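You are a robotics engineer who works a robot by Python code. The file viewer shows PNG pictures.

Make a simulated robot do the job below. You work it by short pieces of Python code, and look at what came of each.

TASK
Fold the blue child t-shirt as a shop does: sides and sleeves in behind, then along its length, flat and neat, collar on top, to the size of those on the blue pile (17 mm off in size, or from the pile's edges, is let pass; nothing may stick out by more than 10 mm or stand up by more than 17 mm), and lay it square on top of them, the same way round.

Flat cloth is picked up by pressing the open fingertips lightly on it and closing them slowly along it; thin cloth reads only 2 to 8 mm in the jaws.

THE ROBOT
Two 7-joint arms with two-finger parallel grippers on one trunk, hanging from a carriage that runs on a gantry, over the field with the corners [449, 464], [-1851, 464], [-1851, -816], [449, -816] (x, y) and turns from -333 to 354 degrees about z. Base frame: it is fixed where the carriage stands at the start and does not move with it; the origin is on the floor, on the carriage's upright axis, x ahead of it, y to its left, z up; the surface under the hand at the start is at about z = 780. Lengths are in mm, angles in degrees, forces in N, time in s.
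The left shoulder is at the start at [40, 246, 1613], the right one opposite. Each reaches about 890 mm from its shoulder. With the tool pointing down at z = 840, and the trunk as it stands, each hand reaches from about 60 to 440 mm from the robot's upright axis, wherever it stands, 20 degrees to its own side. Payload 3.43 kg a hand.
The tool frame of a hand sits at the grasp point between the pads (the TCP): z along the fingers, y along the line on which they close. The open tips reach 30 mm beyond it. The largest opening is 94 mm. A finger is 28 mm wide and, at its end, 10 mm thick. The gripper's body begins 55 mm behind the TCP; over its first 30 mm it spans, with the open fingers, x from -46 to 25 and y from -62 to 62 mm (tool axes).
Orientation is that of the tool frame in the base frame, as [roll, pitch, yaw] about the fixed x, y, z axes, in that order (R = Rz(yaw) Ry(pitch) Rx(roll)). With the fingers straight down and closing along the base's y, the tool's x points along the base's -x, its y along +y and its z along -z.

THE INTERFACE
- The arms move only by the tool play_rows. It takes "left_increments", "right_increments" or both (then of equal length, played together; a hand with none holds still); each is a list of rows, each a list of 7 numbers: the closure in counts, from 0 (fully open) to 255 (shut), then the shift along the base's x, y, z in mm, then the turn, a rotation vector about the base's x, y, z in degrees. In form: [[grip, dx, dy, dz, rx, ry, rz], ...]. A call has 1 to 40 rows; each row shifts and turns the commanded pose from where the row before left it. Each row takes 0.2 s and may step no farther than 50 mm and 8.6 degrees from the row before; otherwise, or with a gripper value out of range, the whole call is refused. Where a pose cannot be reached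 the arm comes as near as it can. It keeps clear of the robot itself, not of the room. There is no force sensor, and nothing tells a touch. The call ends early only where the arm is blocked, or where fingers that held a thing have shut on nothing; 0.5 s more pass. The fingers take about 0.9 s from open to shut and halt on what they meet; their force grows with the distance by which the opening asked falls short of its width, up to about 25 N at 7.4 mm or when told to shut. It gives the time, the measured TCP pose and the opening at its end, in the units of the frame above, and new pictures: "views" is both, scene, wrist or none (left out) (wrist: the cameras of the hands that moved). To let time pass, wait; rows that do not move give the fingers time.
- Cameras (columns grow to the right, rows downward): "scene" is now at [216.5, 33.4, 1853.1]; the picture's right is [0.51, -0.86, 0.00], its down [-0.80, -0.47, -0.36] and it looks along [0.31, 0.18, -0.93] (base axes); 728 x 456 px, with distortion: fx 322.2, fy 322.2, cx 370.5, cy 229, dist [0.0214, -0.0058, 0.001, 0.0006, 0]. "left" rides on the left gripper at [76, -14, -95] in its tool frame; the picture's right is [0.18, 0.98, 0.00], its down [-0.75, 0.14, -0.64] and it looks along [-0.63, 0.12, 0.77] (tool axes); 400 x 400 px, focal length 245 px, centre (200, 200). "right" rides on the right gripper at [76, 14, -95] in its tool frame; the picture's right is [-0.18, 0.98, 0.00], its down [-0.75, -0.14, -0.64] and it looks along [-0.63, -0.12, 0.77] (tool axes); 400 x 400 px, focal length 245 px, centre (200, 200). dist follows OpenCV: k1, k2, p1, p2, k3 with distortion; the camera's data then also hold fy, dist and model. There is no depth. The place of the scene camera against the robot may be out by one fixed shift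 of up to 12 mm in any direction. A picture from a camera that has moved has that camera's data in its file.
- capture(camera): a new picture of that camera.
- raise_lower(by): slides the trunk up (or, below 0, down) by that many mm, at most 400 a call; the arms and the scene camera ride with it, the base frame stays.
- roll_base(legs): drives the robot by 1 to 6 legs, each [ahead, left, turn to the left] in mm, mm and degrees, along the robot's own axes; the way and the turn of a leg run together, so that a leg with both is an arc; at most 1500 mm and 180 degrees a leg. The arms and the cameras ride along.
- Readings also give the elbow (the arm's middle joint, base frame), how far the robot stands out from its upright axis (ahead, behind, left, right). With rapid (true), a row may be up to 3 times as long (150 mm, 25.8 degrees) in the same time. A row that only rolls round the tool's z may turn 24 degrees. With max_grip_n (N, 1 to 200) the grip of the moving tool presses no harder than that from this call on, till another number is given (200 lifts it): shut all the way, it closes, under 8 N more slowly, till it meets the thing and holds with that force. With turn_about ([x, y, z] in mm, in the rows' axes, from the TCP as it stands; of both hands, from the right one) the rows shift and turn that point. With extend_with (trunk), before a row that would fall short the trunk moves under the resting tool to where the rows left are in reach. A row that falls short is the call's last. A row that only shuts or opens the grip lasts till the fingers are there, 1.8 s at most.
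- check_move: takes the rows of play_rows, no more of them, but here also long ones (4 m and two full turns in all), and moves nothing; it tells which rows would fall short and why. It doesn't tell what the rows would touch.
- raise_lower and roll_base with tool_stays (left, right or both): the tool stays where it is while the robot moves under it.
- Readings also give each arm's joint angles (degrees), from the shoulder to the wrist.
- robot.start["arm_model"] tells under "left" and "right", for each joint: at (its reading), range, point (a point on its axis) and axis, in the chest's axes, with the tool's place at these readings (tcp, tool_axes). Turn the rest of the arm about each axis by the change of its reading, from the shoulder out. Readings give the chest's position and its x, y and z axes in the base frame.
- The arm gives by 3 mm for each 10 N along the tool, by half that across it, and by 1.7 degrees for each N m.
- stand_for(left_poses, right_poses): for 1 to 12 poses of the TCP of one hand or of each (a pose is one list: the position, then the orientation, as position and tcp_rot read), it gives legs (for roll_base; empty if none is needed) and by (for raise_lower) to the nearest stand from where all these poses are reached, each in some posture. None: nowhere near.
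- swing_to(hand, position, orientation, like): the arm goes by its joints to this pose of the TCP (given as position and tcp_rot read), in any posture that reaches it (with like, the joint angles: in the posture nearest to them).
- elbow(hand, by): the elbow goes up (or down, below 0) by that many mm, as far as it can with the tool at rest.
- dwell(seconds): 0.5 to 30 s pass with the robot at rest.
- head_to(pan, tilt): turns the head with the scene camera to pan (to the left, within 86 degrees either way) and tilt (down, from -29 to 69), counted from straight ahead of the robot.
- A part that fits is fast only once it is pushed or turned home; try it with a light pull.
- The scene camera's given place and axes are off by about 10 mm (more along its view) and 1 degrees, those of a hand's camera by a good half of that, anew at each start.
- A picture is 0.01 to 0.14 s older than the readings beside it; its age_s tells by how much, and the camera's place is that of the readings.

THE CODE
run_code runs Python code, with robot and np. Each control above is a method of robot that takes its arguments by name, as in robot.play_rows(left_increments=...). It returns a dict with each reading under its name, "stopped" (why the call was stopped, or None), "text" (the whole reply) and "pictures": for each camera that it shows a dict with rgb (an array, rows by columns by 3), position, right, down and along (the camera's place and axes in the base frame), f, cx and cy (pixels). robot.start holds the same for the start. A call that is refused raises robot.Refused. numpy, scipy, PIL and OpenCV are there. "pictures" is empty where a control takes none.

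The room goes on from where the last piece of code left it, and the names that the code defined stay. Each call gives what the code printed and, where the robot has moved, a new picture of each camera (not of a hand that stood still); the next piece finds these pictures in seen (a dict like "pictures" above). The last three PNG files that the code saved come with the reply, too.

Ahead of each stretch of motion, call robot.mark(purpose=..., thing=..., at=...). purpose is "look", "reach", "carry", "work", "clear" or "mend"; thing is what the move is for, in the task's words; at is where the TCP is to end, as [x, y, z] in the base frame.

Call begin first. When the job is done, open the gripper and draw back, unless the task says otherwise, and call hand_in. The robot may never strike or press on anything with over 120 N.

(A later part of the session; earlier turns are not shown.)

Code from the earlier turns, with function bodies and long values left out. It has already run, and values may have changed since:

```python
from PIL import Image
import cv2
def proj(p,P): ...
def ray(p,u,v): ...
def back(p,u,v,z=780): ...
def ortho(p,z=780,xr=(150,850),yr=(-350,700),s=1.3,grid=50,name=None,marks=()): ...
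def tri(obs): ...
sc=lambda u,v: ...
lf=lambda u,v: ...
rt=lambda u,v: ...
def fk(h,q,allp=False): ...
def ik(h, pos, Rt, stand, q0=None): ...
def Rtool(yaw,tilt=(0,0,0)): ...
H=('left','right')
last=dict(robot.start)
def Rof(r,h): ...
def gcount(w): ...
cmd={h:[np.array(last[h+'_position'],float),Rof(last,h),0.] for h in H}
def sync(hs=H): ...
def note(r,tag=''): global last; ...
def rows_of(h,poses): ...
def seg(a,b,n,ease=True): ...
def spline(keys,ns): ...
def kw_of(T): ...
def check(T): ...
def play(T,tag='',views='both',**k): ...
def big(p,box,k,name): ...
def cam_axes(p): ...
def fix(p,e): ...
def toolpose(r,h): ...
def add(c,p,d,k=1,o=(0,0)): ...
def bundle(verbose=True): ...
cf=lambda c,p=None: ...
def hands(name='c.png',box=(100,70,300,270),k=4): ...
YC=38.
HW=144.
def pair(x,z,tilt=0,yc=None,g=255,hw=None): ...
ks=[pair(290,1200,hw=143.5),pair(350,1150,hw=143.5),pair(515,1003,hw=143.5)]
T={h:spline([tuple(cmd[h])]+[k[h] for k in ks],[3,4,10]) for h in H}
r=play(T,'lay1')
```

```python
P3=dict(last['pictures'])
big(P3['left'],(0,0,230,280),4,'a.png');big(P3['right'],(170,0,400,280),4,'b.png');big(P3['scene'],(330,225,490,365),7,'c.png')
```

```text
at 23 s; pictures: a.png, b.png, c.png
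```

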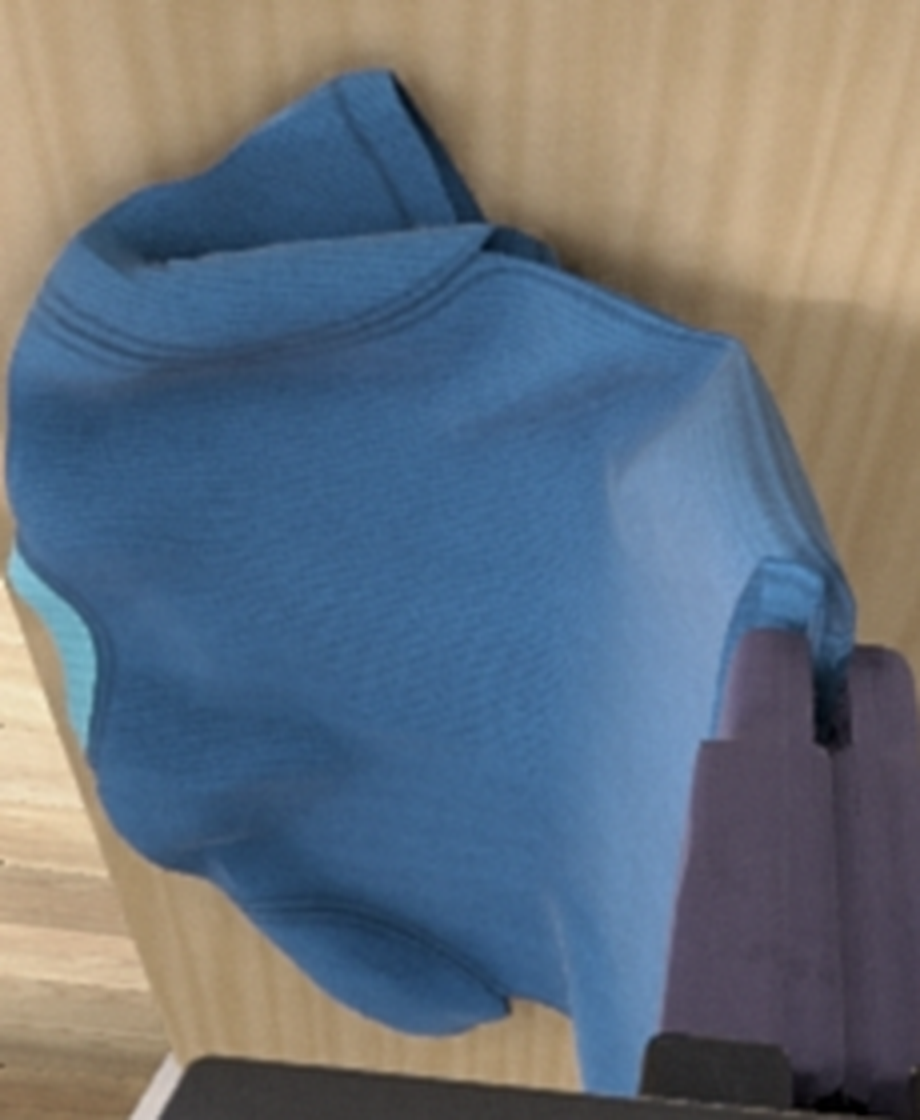

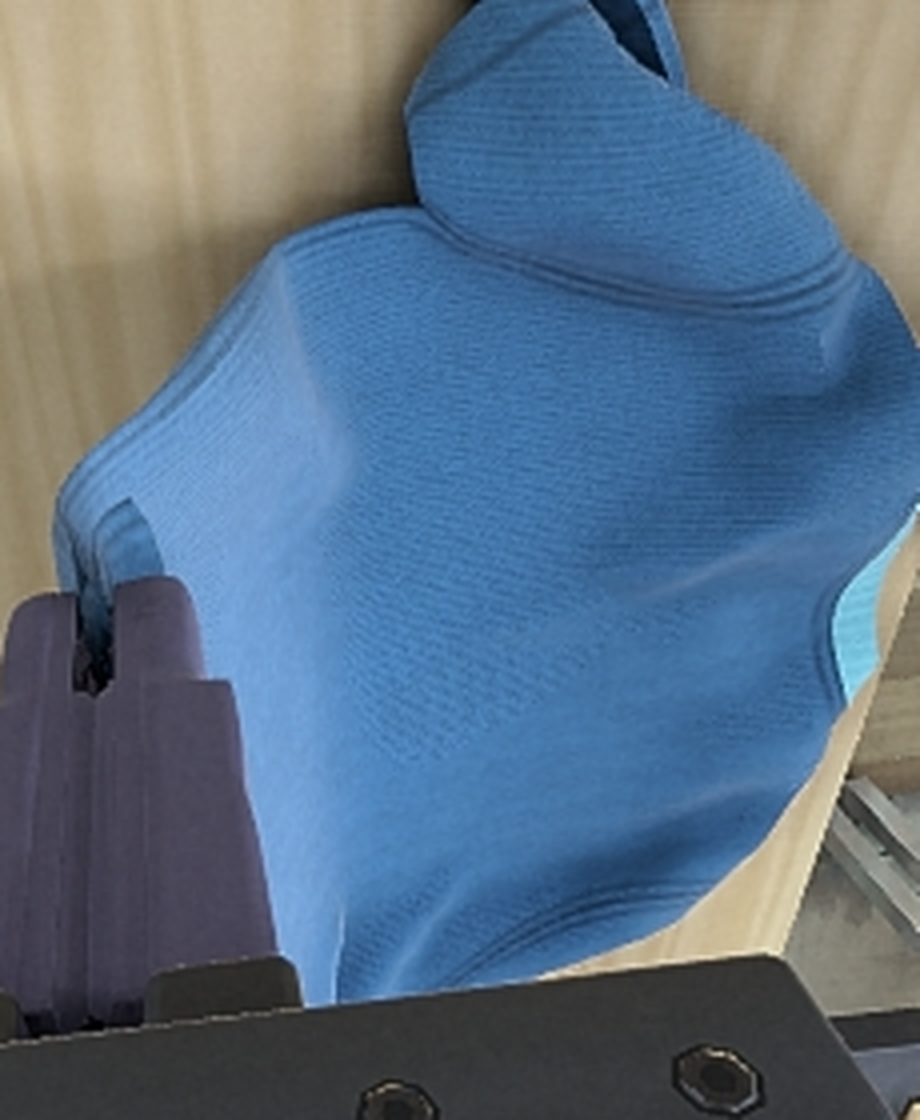

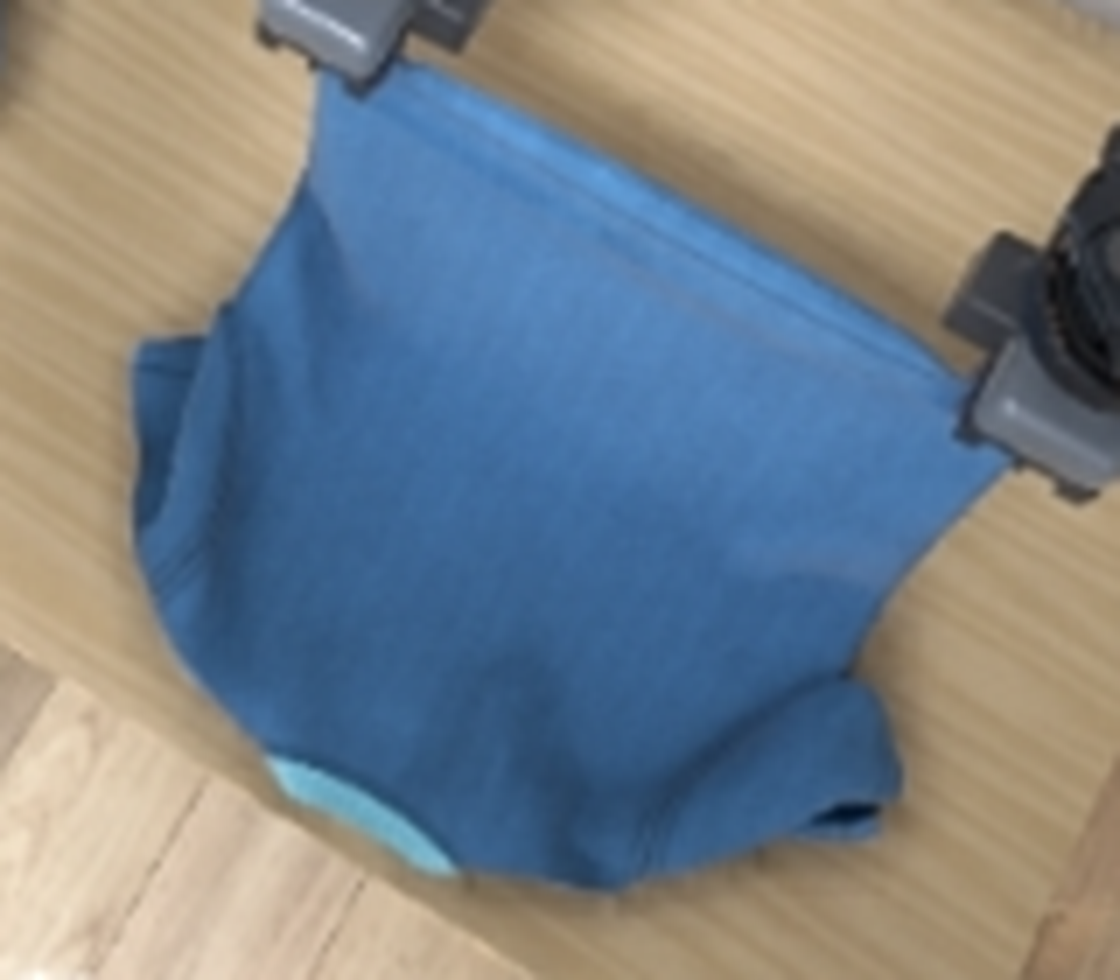

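```python
for xb in (200,215):
    ks=[pair(380,1130,hw=143.5),pair(265,1222,hw=143.5),pair(xb+10,1205,hw=143.5),pair(xb,1140,hw=143.5),pair(xb+5,1020,hw=143.5)]
    T={h:spline([tuple(cmd[h])]+[k[h] for k in ks],[6,6,3,3,5]) for h in H}
    print(xb);check(T)
```

```text
200
left_increments 23 max step 33.6 0.0
right_increments 23 max step 33.6 0.0
every row is in reach
215
left_increments 23 max step 33.6 0.0
right_increments 23 max step 33.6 0.0
every row is in reach
at 24 s; pictures: scene
```

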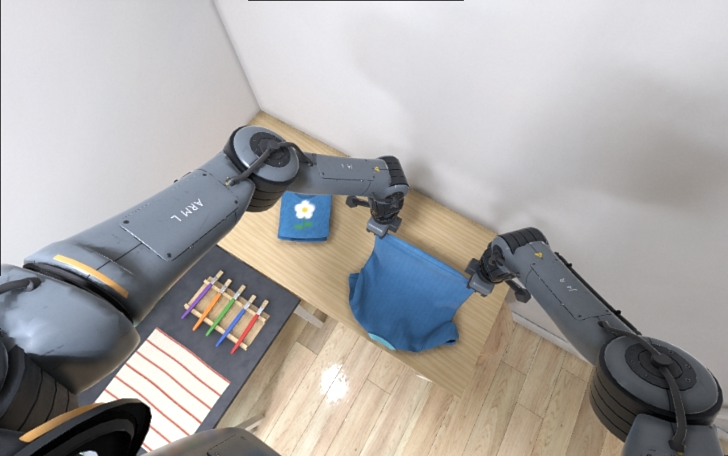

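```python
ks=[pair(385,1135,hw=143.5),pair(268,1228,hw=143.5),pair(208,1212,hw=143.5),pair(195,1140,hw=143.5),pair(200,930,hw=143.5)]
T={h:spline([tuple(cmd[h])]+[k[h] for k in ks],[6,6,4,3,8]) for h in H}
check(T)
robot.mark(purpose='mend',thing='tucked-under sleeves of the blue t-shirt',at=[200.,YC+HW,930.])
r=play(T,'hang2')
hands('c.png',(80,0,320,260),3)
```

```text
left_increments 27 max step 33.5 0.0
right_increments 27 max step 33.5 0.0
every row is in reach
hang2 t 29.5 stopped None base [-1.6, -3.0, -0.1] chest [-0.0, 0.0, 1613.5]
   left [200.4, 181.3, 929.4] [-179.9, 0.0, 90.0] w 3.5 q [46.4, 31.6, -124.1, 92.4, -30.4, -37.9, 51.2] cmd [200.  181.5 930. ]
   right [200.3, -105.3, 929.7] [180.0, -0.1, -90.1] w 3.5 q [48.1, 18.2, -126.3, 87.9, -37.1, -37.7, 64.6] cmd [ 200.  -105.5  930. ]
at 30 s; pictures: scene, right, left, c.png
```

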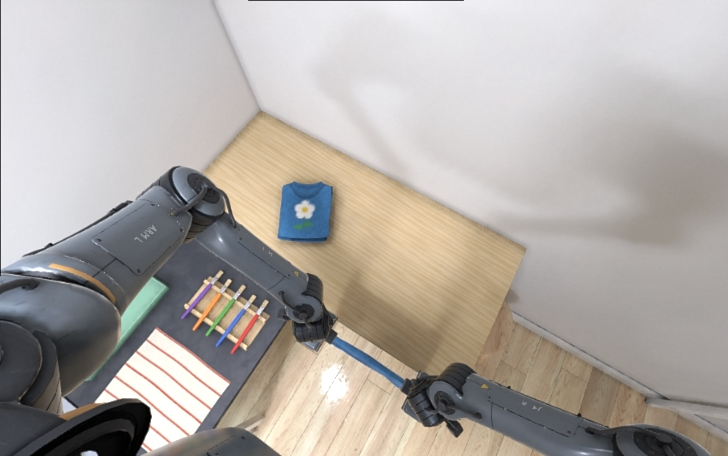

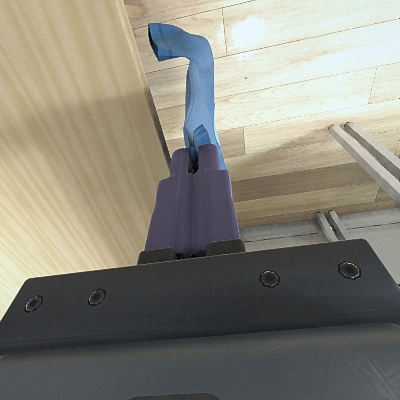

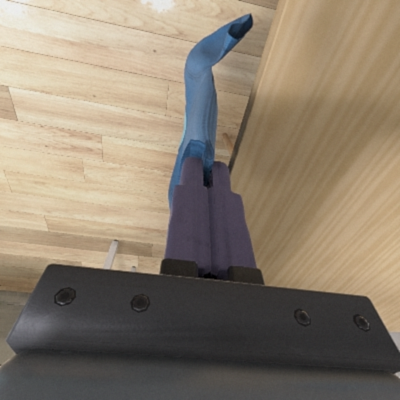

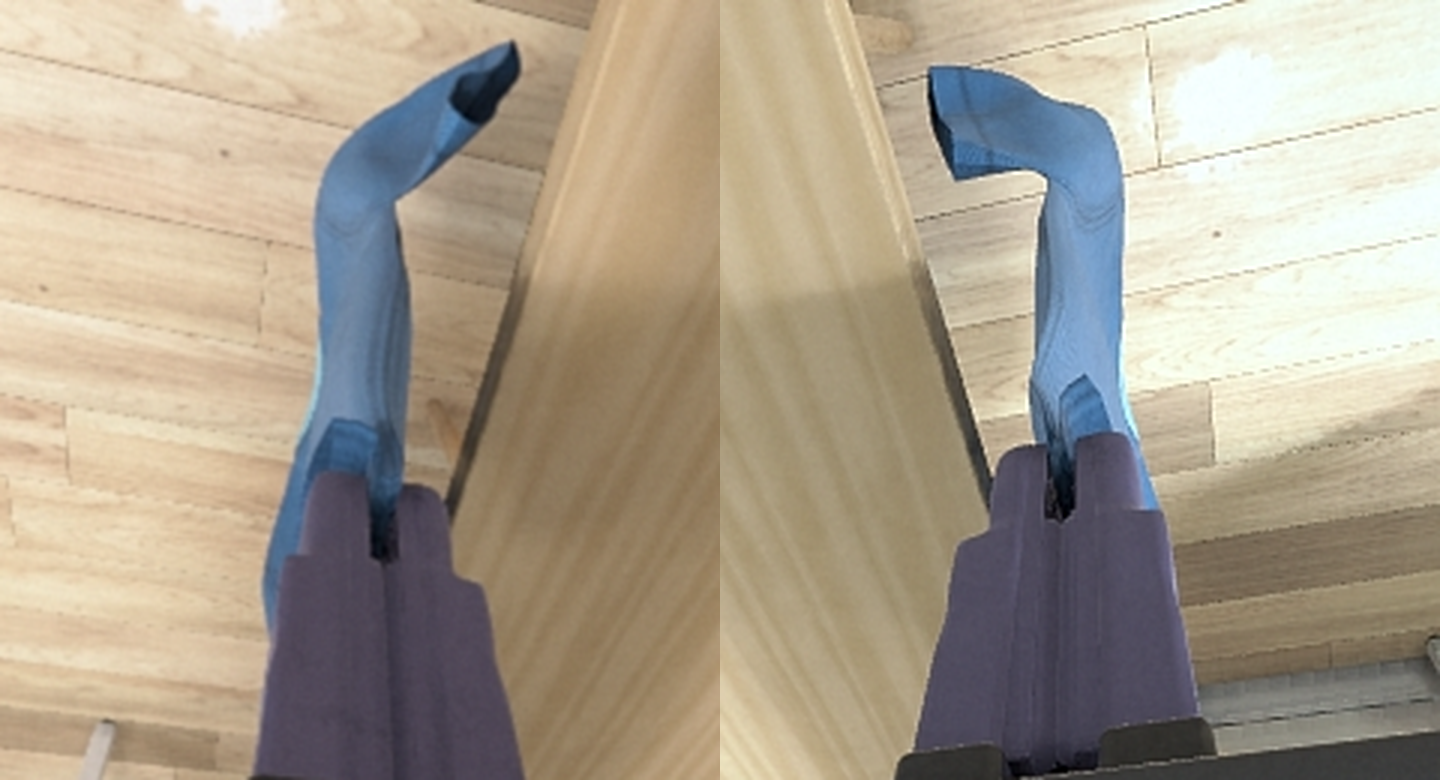

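```python
P4=dict(last['pictures'])
big(P4['left'],(170,0,290,110),8,'a.png');big(P4['right'],(120,0,240,110),8,'b.png')
for h,pts in (('left',dict(pit=(212,67),lead=(238,40),tip=(251,14))),('right',dict(pit=(189,59),lead=(158,60),tip=(150,23)))):
    p=cf(h,P4[h]);print(p['position'])
    for n,(u,v) in pts.items(): print(h,n,[back(p,u,v,z).round(0).tolist() for z in (710,680,650,600,570)])
p=cf('right',P4['right']);print('edge',back(p,149,88,780),back(p,124,5,780),back(p,152,88,755))
p=cf('left',P4['left']);print('edge',back(p,256,88,780),back(p,283,0,780),back(p,251,92,755))
```

```text
[ 181.78659693  263.46395079 1022.48437843]
left pit [[208.0, 205.0, 710.0], [211.0, 199.0, 680.0], [214.0, 194.0, 650.0], [218.0, 185.0, 600.0], [220.0, 179.0, 570.0]]
left lead [[230.0, 236.0, 710.0], [235.0, 233.0, 680.0], [239.0, 230.0, 650.0], [247.0, 226.0, 600.0], [252.0, 223.0, 570.0]]
left tip [[237.0, 260.0, 710.0], [242.0, 259.0, 680.0], [247.0, 259.0, 650.0], [256.0, 258.0, 600.0], [261.0, 258.0, 570.0]]
[ 187.14865565 -182.40748829 1024.94624933]
right pit [[207.0, -132.0, 710.0], [209.0, -127.0, 680.0], [211.0, -122.0, 650.0], [214.0, -114.0, 600.0], [216.0, -109.0, 570.0]]
right lead [[242.0, -137.0, 710.0], [247.0, -133.0, 680.0], [252.0, -129.0, 650.0], [261.0, -122.0, 600.0], [266.0, -117.0, 570.0]]
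right tip [[240.0, -172.0, 710.0], [245.0, -171.0, 680.0], [250.0, -169.0, 650.0], [259.0, -168.0, 600.0], [264.0, -167.0, 570.0]]
edge [ 244.76921057 -126.53606602  780.        ] [ 244.84844351 -188.63013181  780.        ] [ 247.60165375 -120.2616637   755.        ]
edge [246.65845919 208.84911309 780.        ] [245.69485983 273.47425053 780.        ] [249.55445703 198.49184773 755.        ]
at 30 s; pictures: a.png, b.png
```

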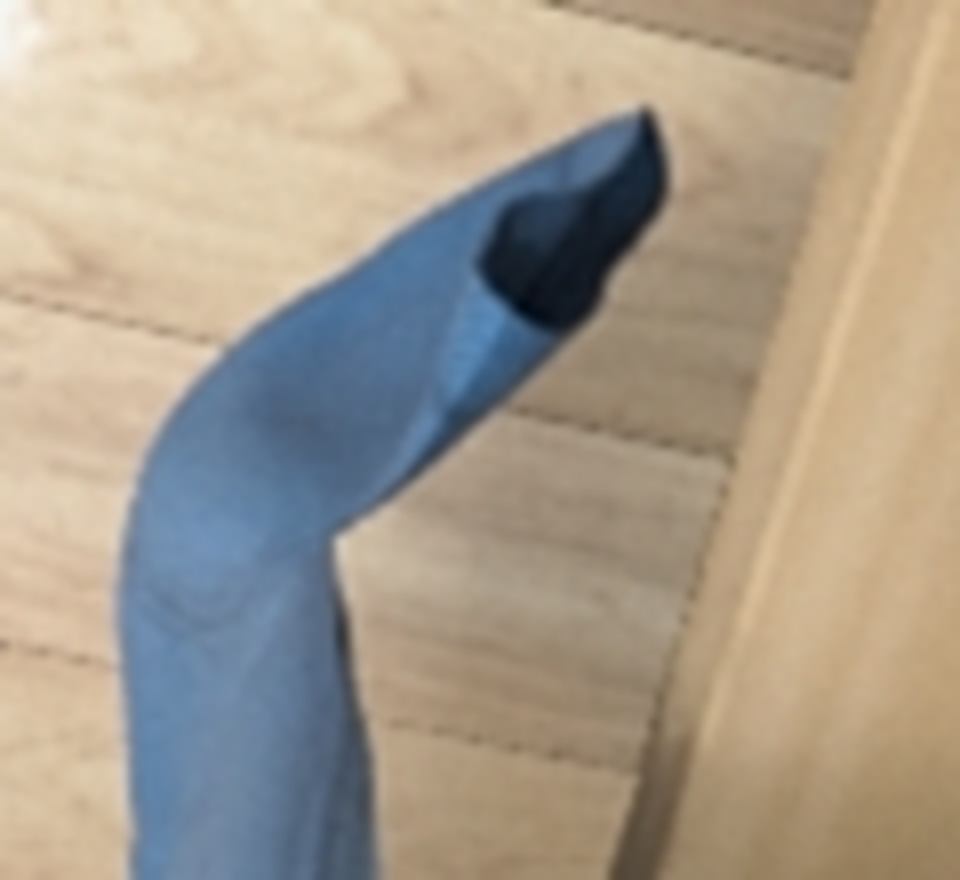

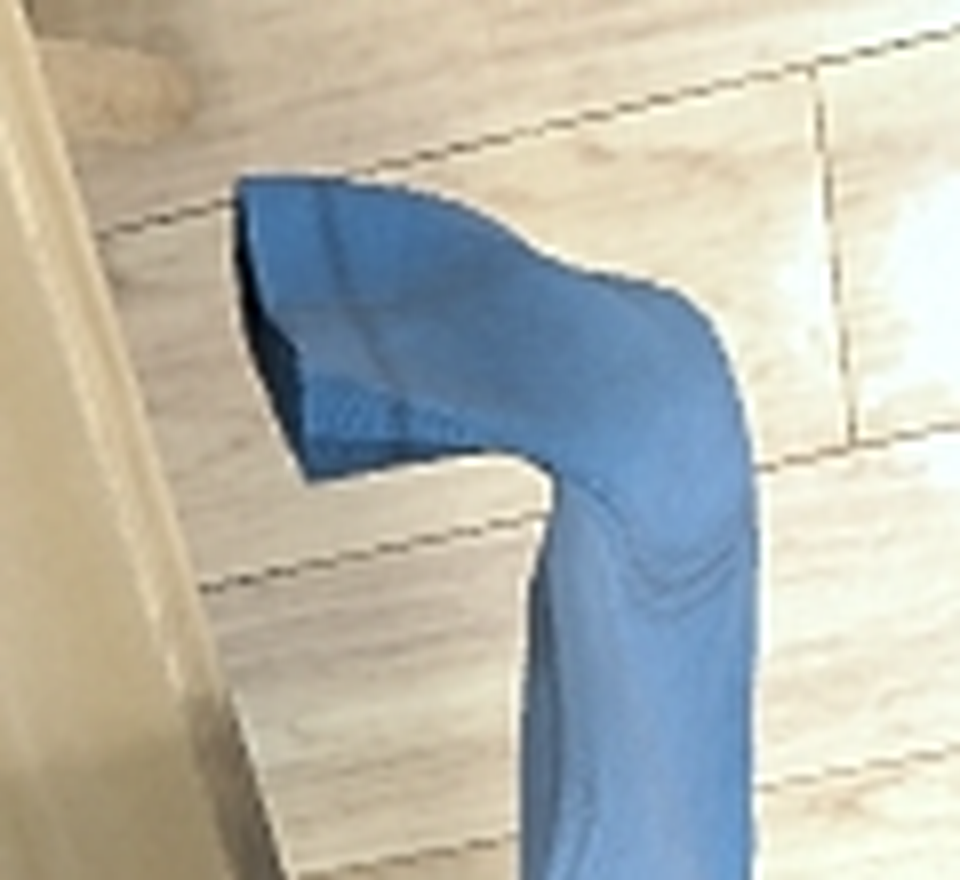

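```python
ks=[pair(186,985,0,25,hw=143.5),pair(190,1045,0,12,hw=143.5),pair(222,1040,0,36,hw=143.5),pair(262,1030,0,46,hw=143.5)]
T={h:spline([tuple(cmd[h])]+[k[h] for k in ks],[3,4,4,4]) for h in H}
check(T)
robot.mark(purpose='mend',thing='sleeves of the blue t-shirt',at=[262.,190.,1030.])
r=play(T,'edge')
hands('c.png',(80,0,320,260),3)
```

```text
left_increments 15 max step 21.0 0.0
right_increments 15 max step 21.0 0.0
every row is in reach
edge t 34.3 stopped None base [-1.6, -3.0, -0.1] chest [-0.1, 0.0, 1613.7]
   left [262.5, 189.5, 1030.0] [-179.9, 0.1, 90.0] w 3.5 q [56.6, 39.9, -114.9, 106.6, -49.3, -36.6, 58.8] cmd [ 262.   189.5 1030. ]
   right [262.5, -97.5, 1029.4] [180.0, -0.1, -90.1] w 3.5 q [59.4, 22.3, -118.2, 101.0, -54.6, -34.9, 74.8] cmd [ 262.   -97.5 1030. ]
at 34 s; pictures: scene, right, left, c.png
```

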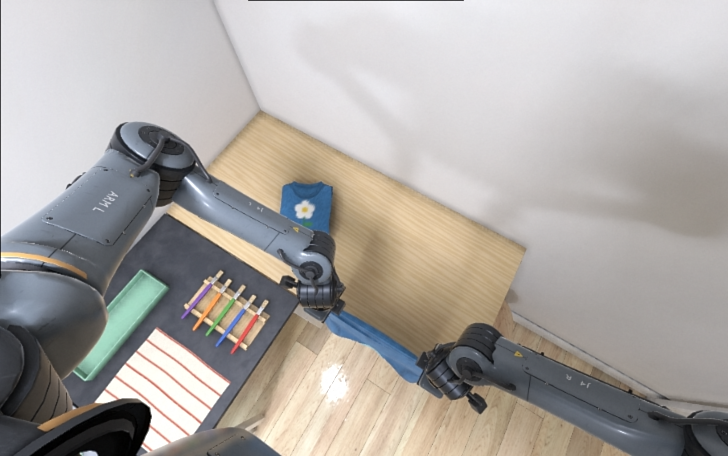

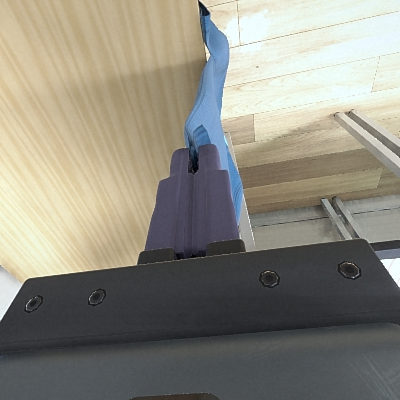

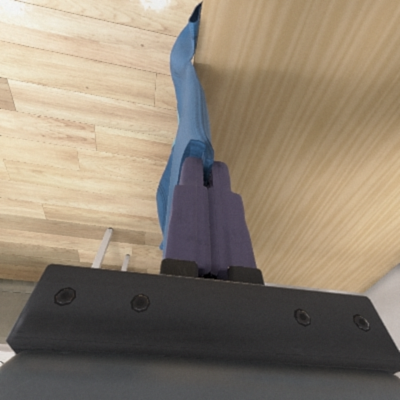

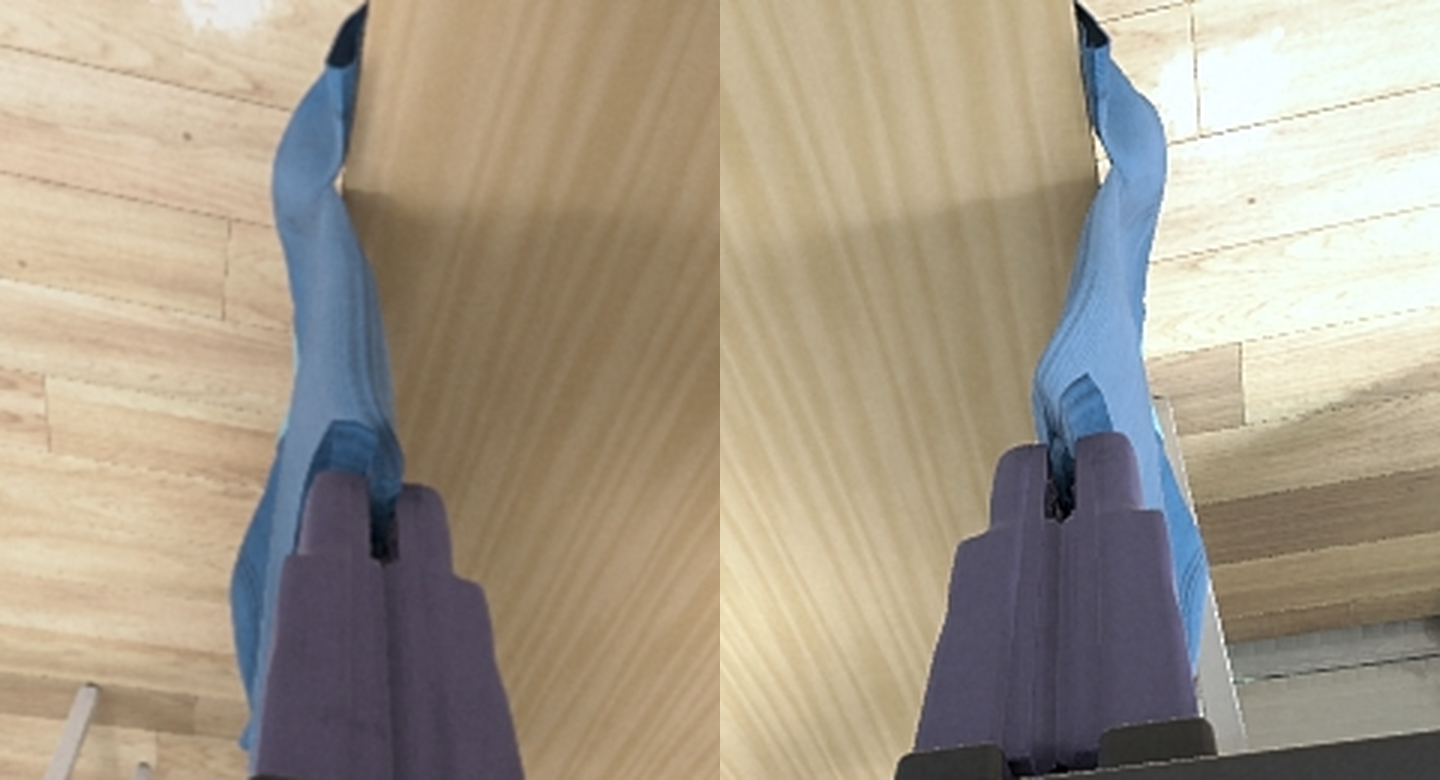

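```python
robot.mark(purpose='work',thing='turn the blue t-shirt face down',at=[540.,188.,848.])
r=robot.raise_lower(by=-160,tool_stays='both');note(r,'trunk');sync()
YC=45.
ks=[]
for el,rad in ((65,224),(45,227),(27,230),(13,238)):
    ks.append(pair(246+rad*np.cos(np.radians(el)),812+rad*np.sin(np.radians(el)),hw=143.5))
ks.append(pair(540,848,hw=143.5))
T={h:spline([tuple(cmd[h])]+[k[h] for k in ks],[4,3,3,3,5]) for h in H}
check(T)
r=play(T,'arc')
ortho(cf('scene',r['pictures']['scene']),z=782,xr=(200,820),yr=(-270,350),s=1.6,name='a.png');
```

```text
trunk t 37.5 stopped None base [-1.6, -3.0, -0.1] chest [-0.1, 0.0, 1455.5]
   left [262.2, 189.6, 1030.3] [-179.9, 0.1, 90.0] w 3.5 q [73.4, 45.1, -109.0, 132.1, -74.1, -29.0, 84.8] cmd [ 262.   189.5 1030. ]
   right [261.9, -97.6, 1030.3] [179.9, -0.1, -90.0] w 3.5 q [74.6, 24.9, -109.1, 125.9, -77.2, -26.1, 100.5] cmd [ 262.   -97.5 1030. ]
left_increments 18 max step 27.9 0.0
right_increments 18 max step 27.9 0.0
every row is in reach
arc t 41.6 stopped None base [-1.6, -3.0, -0.1] chest [-0.0, 0.1, 1452.3]
   left [539.9, 188.5, 847.6] [179.9, -0.3, 90.0] w 3.5 q [63.0, 11.6, -112.4, 41.1, -52.2, 1.3, 35.4] cmd [540.  188.5 848. ]
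   right [540.0, -97.8, 847.2] [-179.8, 0.2, -90.0] w 3.5 q [61.9, -2.5, -116.9, 29.3, -52.9, 5.8, 40.7] cmd [540.  -98.5 848. ]
at 42 s; pictures: scene, right, left, a.png
```

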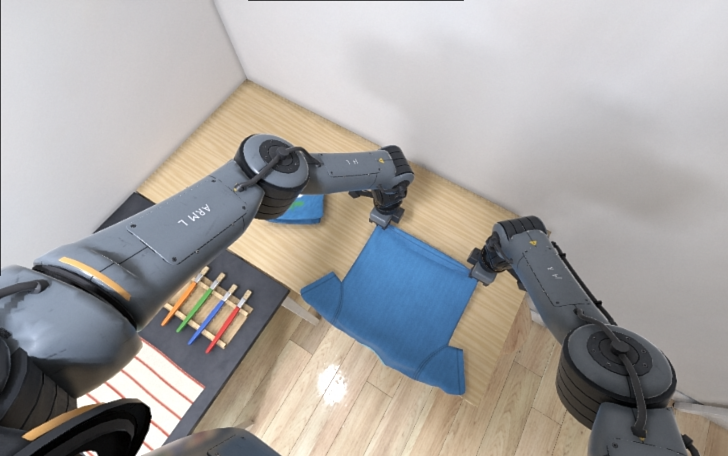

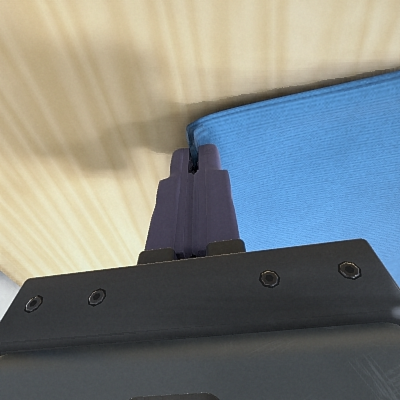

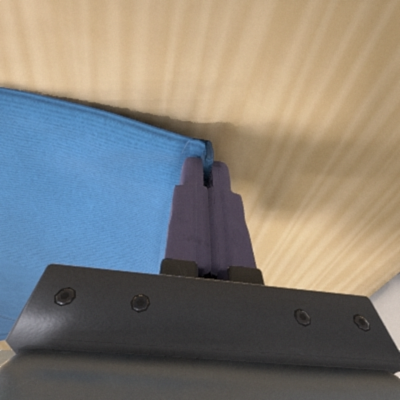

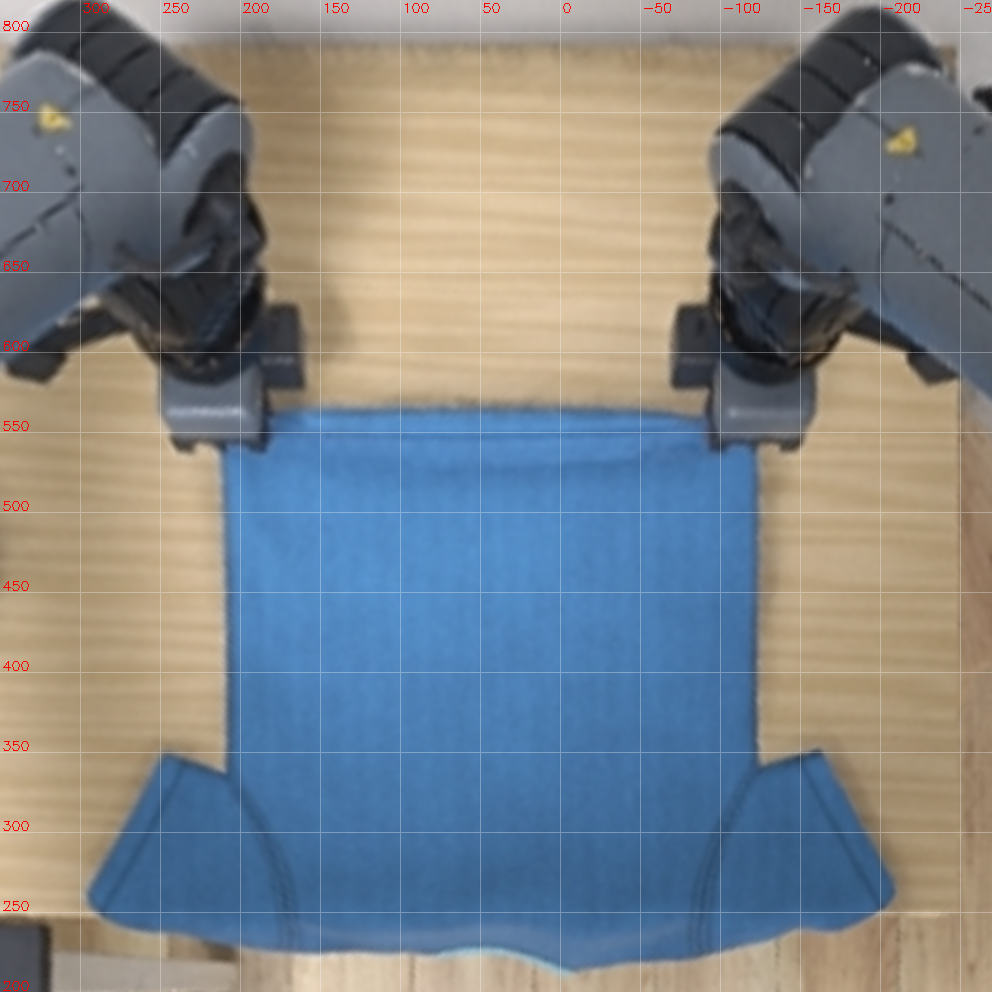

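```python
robot.mark(purpose='work',thing='turn the blue t-shirt face down',at=[660.,188.,818.])
r=robot.roll_base(legs=[[230,0,0]],tool_stays='both');note(r,'roll');sync()
ks=[pair(610,840,hw=143.5),pair(658,819,hw=143.5)]
T={h:spline([tuple(cmd[h])]+[k[h] for k in ks],[4,4]) for h in H}
check(T)
r=play(T,'drawn')
ortho(cf('scene',r['pictures']['scene']),z=782,xr=(200,820),yr=(-270,350),s=1.6,name='a.png');hands()
```

```text
roll t 47.1 stopped None base [233.0, 2.1, -0.2] chest [230.3, -0.5, 1452.7]
   left [541.3, 186.7, 847.0] [179.8, -0.3, 89.7] w 3.5 q [58.0, 35.6, -115.4, 96.6, -47.3, -30.4, 55.3] cmd [540.  188.5 848. ]
   right [540.4, -100.6, 847.6] [-179.8, 0.1, -90.3] w 3.5 q [59.5, 20.9, -117.2, 91.5, -51.3, -29.4, 67.3] cmd [540.  -98.5 848. ]
left_increments 8 max step 19.2 0.1
right_increments 8 max step 19.5 0.1
every row is in reach
drawn t 49.2 stopped None base [233.0, 2.1, -0.2] chest [230.3, -0.5, 1453.1]
   left [658.3, 188.3, 820.0] [-179.9, -0.2, 90.2] w 3.7 q [59.2, 25.2, -112.5, 70.1, -47.4, -14.9, 45.5] cmd [658.  188.5 819. ]
   right [657.5, -98.1, 819.6] [180.0, 0.1, -89.8] w 3.5 q [60.1, 11.7, -115.8, 63.7, -49.0, -13.2, 53.5] cmd [658.  -98.5 819. ]
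at 49 s; pictures: scene, right, left, a.png, c.png
```

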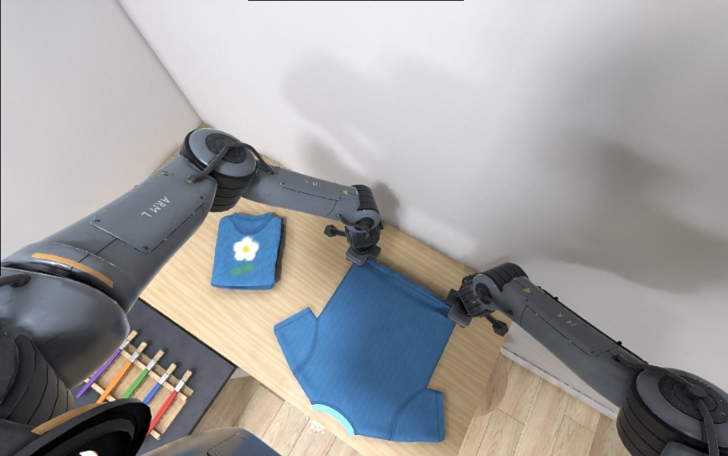

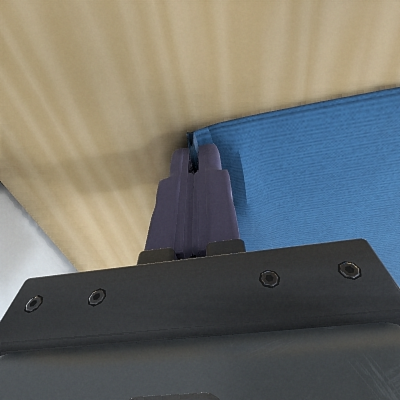

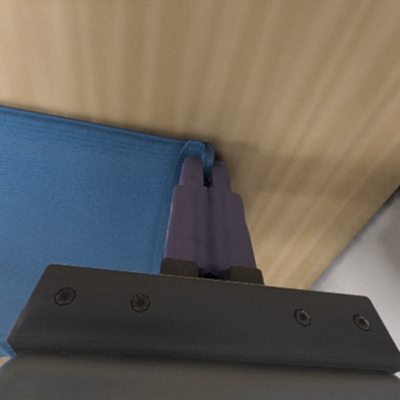

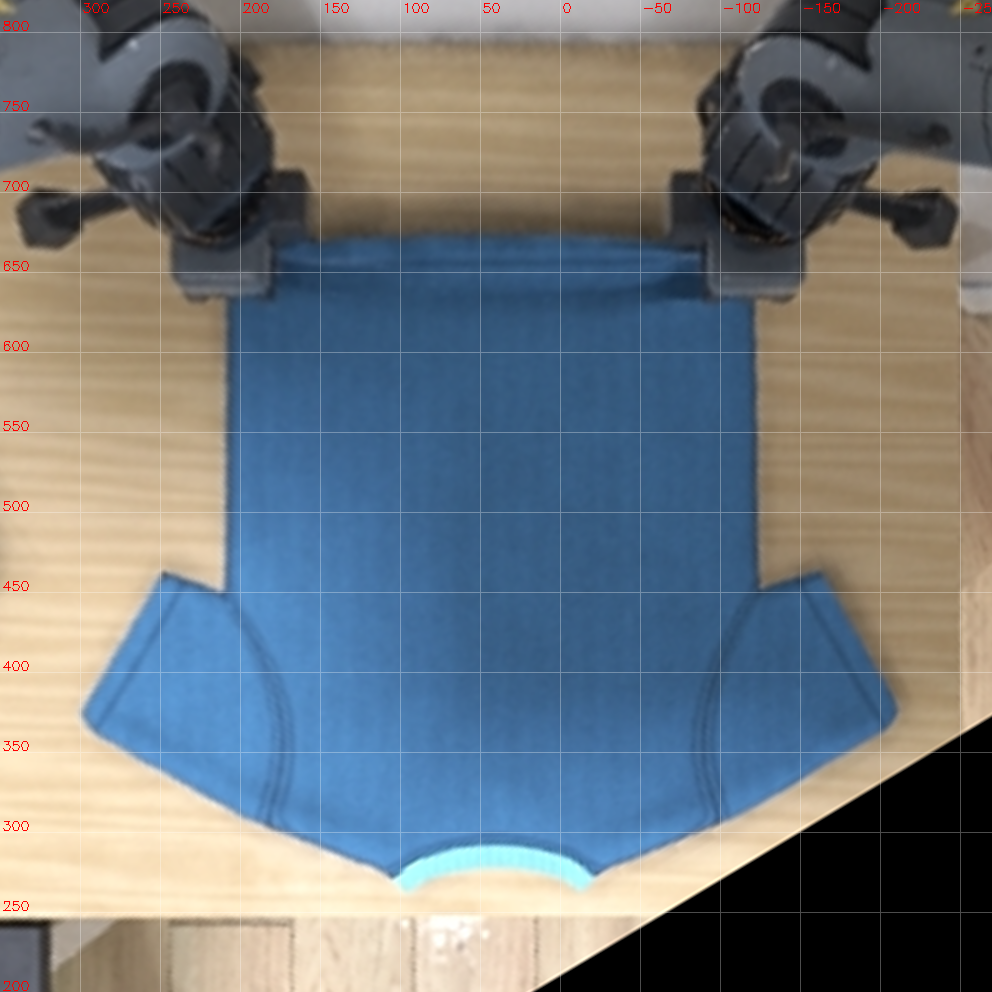

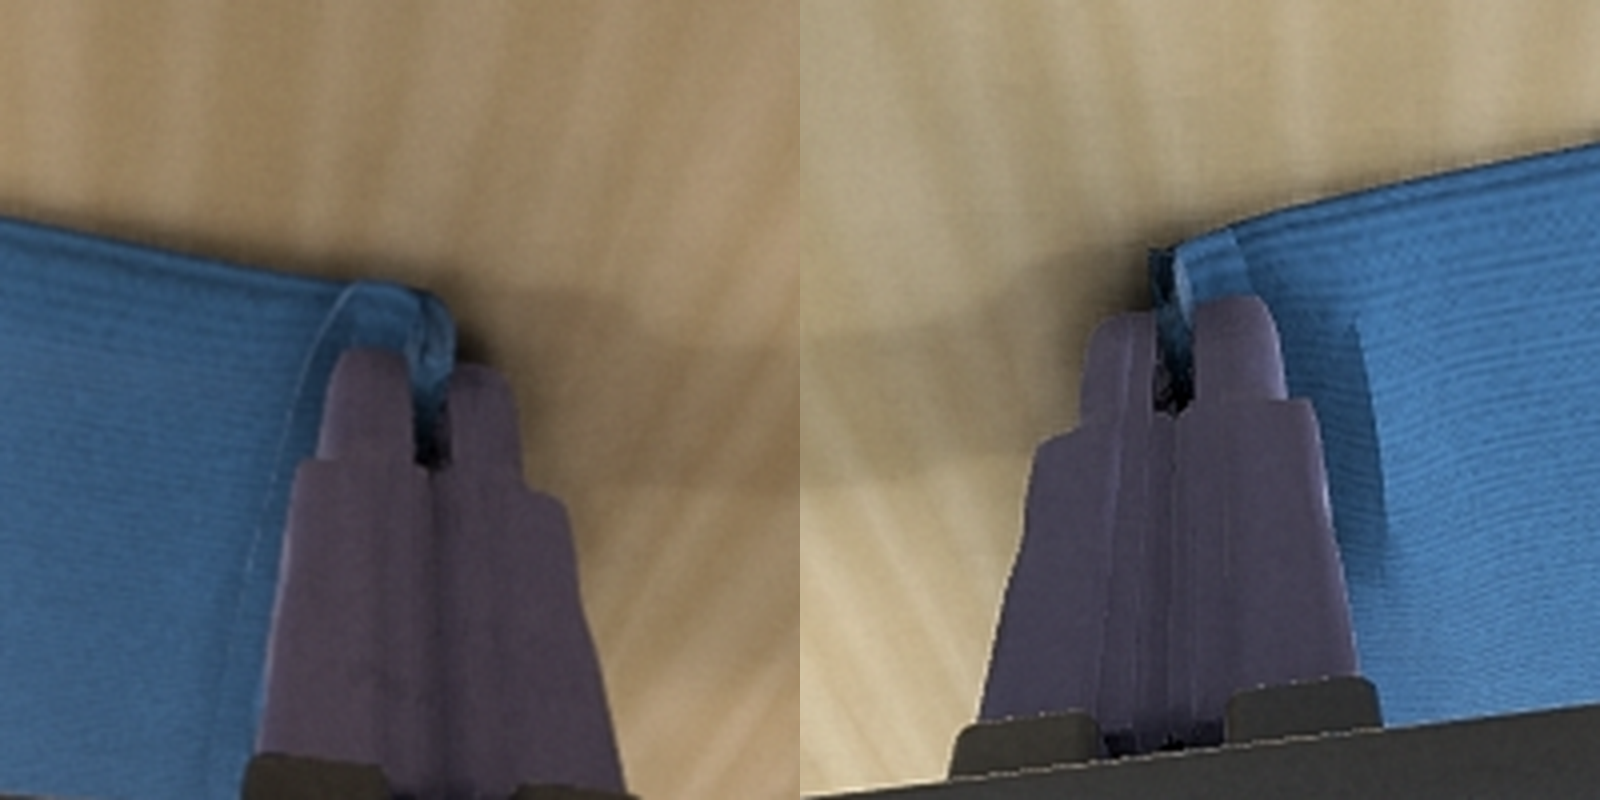

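```python
ks=[pair(663,821,g=gcount(16),hw=143.5),pair(672,822,g=gcount(30),hw=143.5),pair(683,823,g=gcount(44),hw=143.5),pair(694,825,g=gcount(44),hw=143.5),pair(702,835,g=gcount(44),hw=143.5),pair(704,860,g=gcount(44),hw=143.5)]
T={h:[(cmd[h][0],cmd[h][1],gcount(14))]+[k[h] for k in ks] for h in H}
check(T)
robot.mark(purpose='clear',thing='hem of the blue t-shirt',at=[704.,188.,860.])
r=play(T,'release hem')
ortho(cf('scene',r['pictures']['scene']),z=782,xr=(200,820),yr=(-270,350),s=1.6,name='a.png');hands()
```

```text
left_increments 7 max step 25.1 0.0
right_increments 7 max step 25.1 0.0
every row is in reach
release hem t 51.5 stopped None base [233.0, 2.1, -0.2] chest [230.2, -0.5, 1452.9]
   left [703.3, 188.4, 860.0] [179.9, -0.1, 90.2] w 43.7 q [63.5, 24.6, -109.6, 67.9, -52.8, -11.5, 44.3] cmd [704.  188.5 860. ]
   right [703.9, -98.5, 859.8] [180.0, 0.1, -89.8] w 43.5 q [64.4, 10.9, -112.9, 60.7, -54.0, -9.2, 51.5] cmd [704.  -98.5 860. ]
at 52 s; pictures: scene, right, left, a.png, c.png
```

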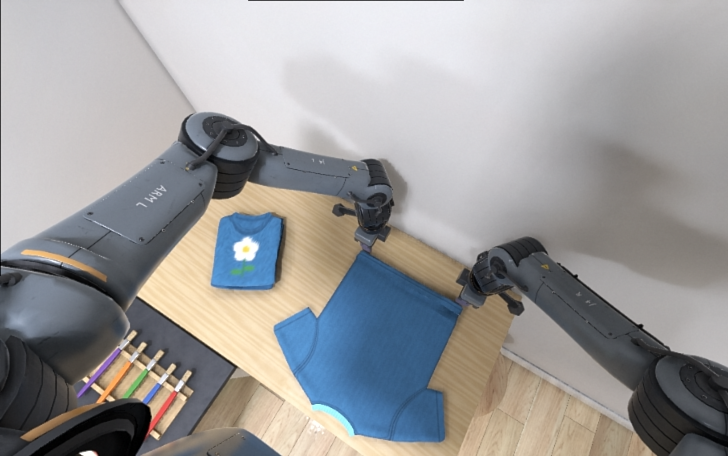

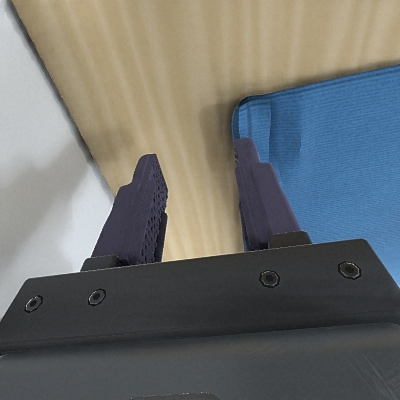

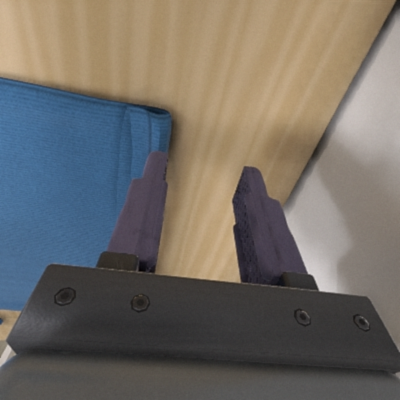

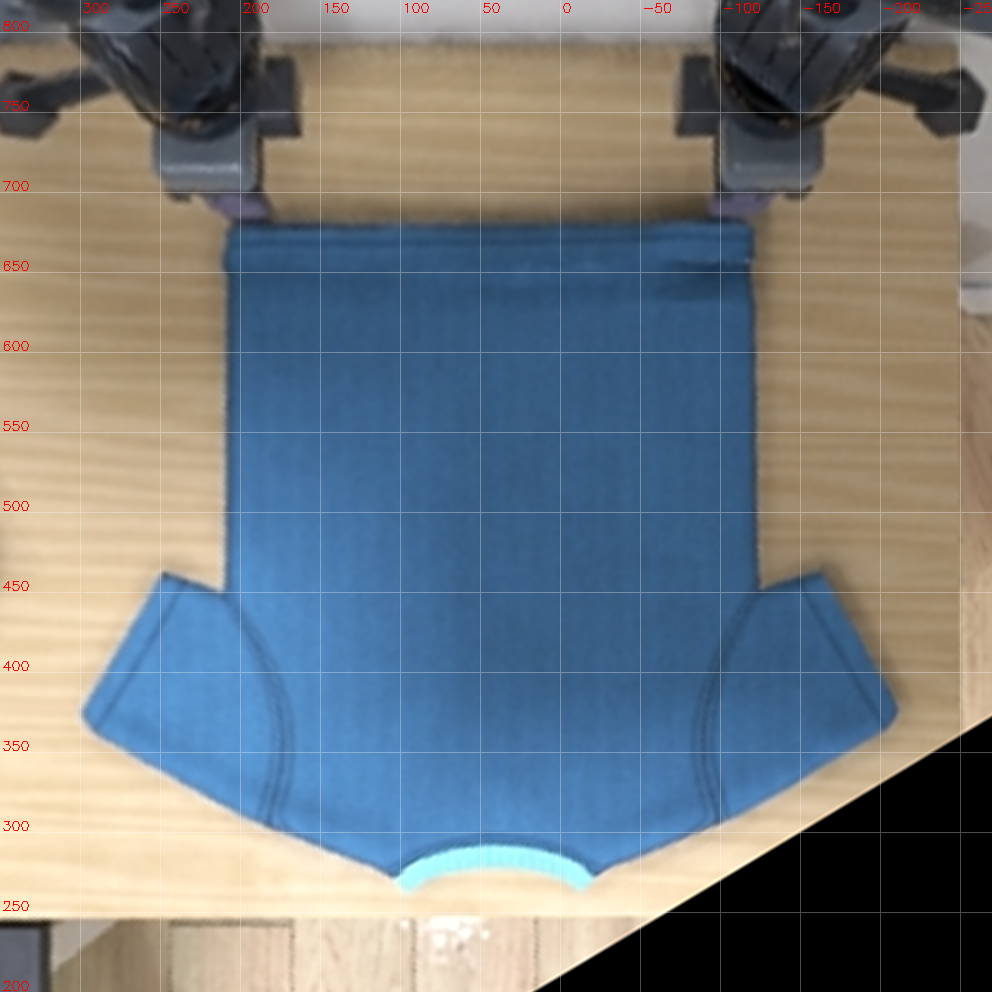

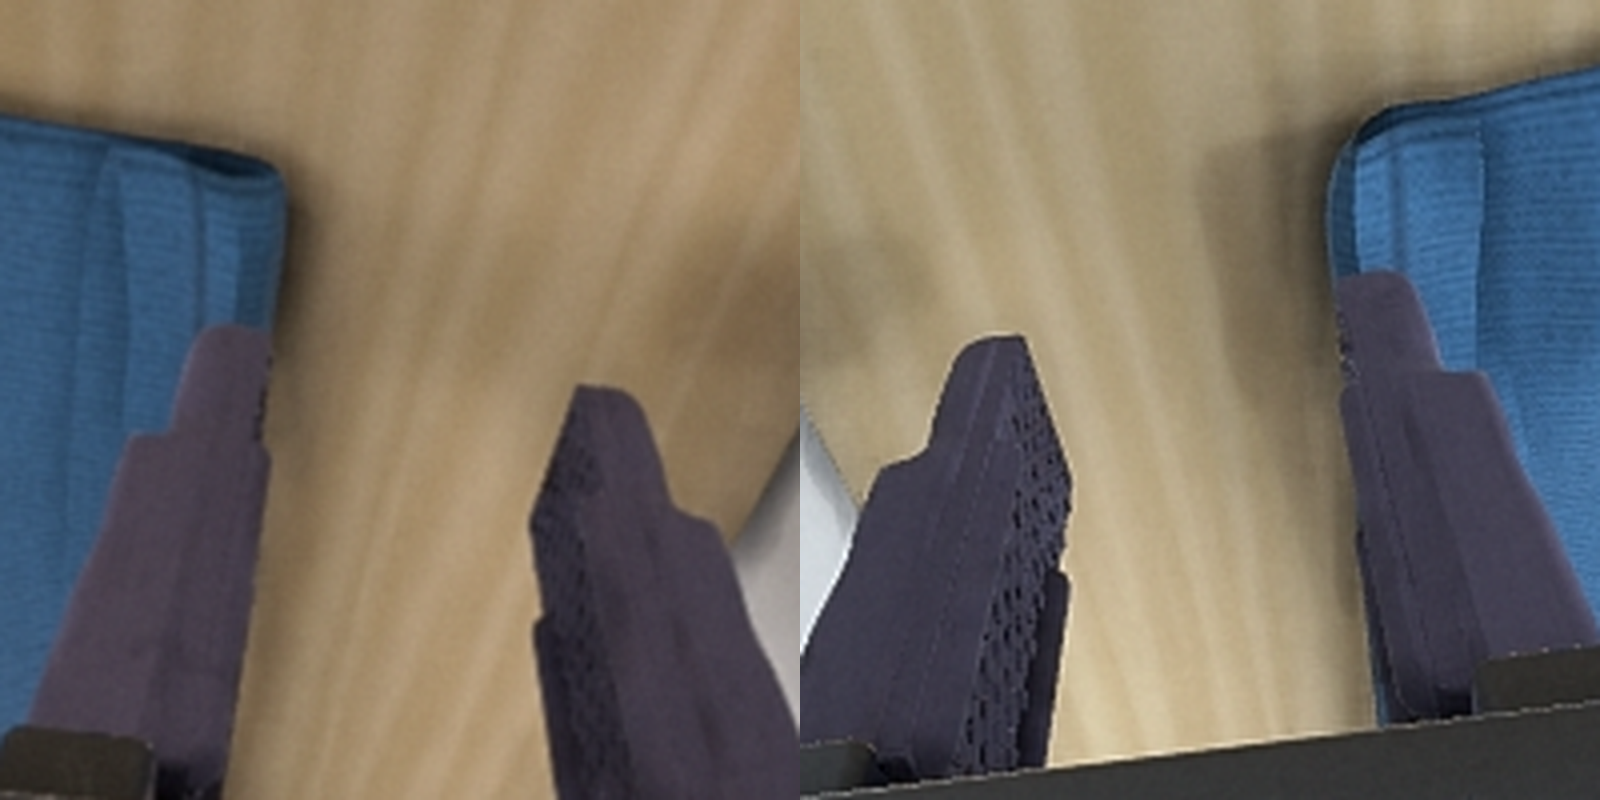

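```python
P5=dict(last['pictures'])
a=ortho(cf('left',P5['left']),z=786,xr=(600,720),yr=(100,230),s=5,grid=20)
b=ortho(cf('right',P5['right']),z=786,xr=(600,720),yr=(-140,-10),s=5,grid=20)
def enh(a):
    l=cv2.cvtColor(a,cv2.COLOR_RGB2LAB);l[...,0]=cv2.createCLAHE(3.0,(4,4)).apply(l[...,0]);return cv2.cvtColor(l,cv2.COLOR_LAB2RGB)
Image.fromarray(enh(np.hstack([a,b]))).save('a.png')
Image.fromarray(enh(ortho(cf('scene',P5['scene']),z=786,xr=(590,720),yr=(-140,230),s=4,grid=0))).save('b.png')
a=np.array(Image.fromarray(P5['left']['rgb']).crop((100,85,190,175)).resize((810,810),Image.LANCZOS))
b=np.array(Image.fromarray(P5['right']['rgb']).crop((220,75,310,165)).resize((810,810),Image.LANCZOS))
Image.fromarray(enh(np.hstack([a,b]))).save('c.png')
```

```text
at 52 s; pictures: a.png, b.png, c.png
```

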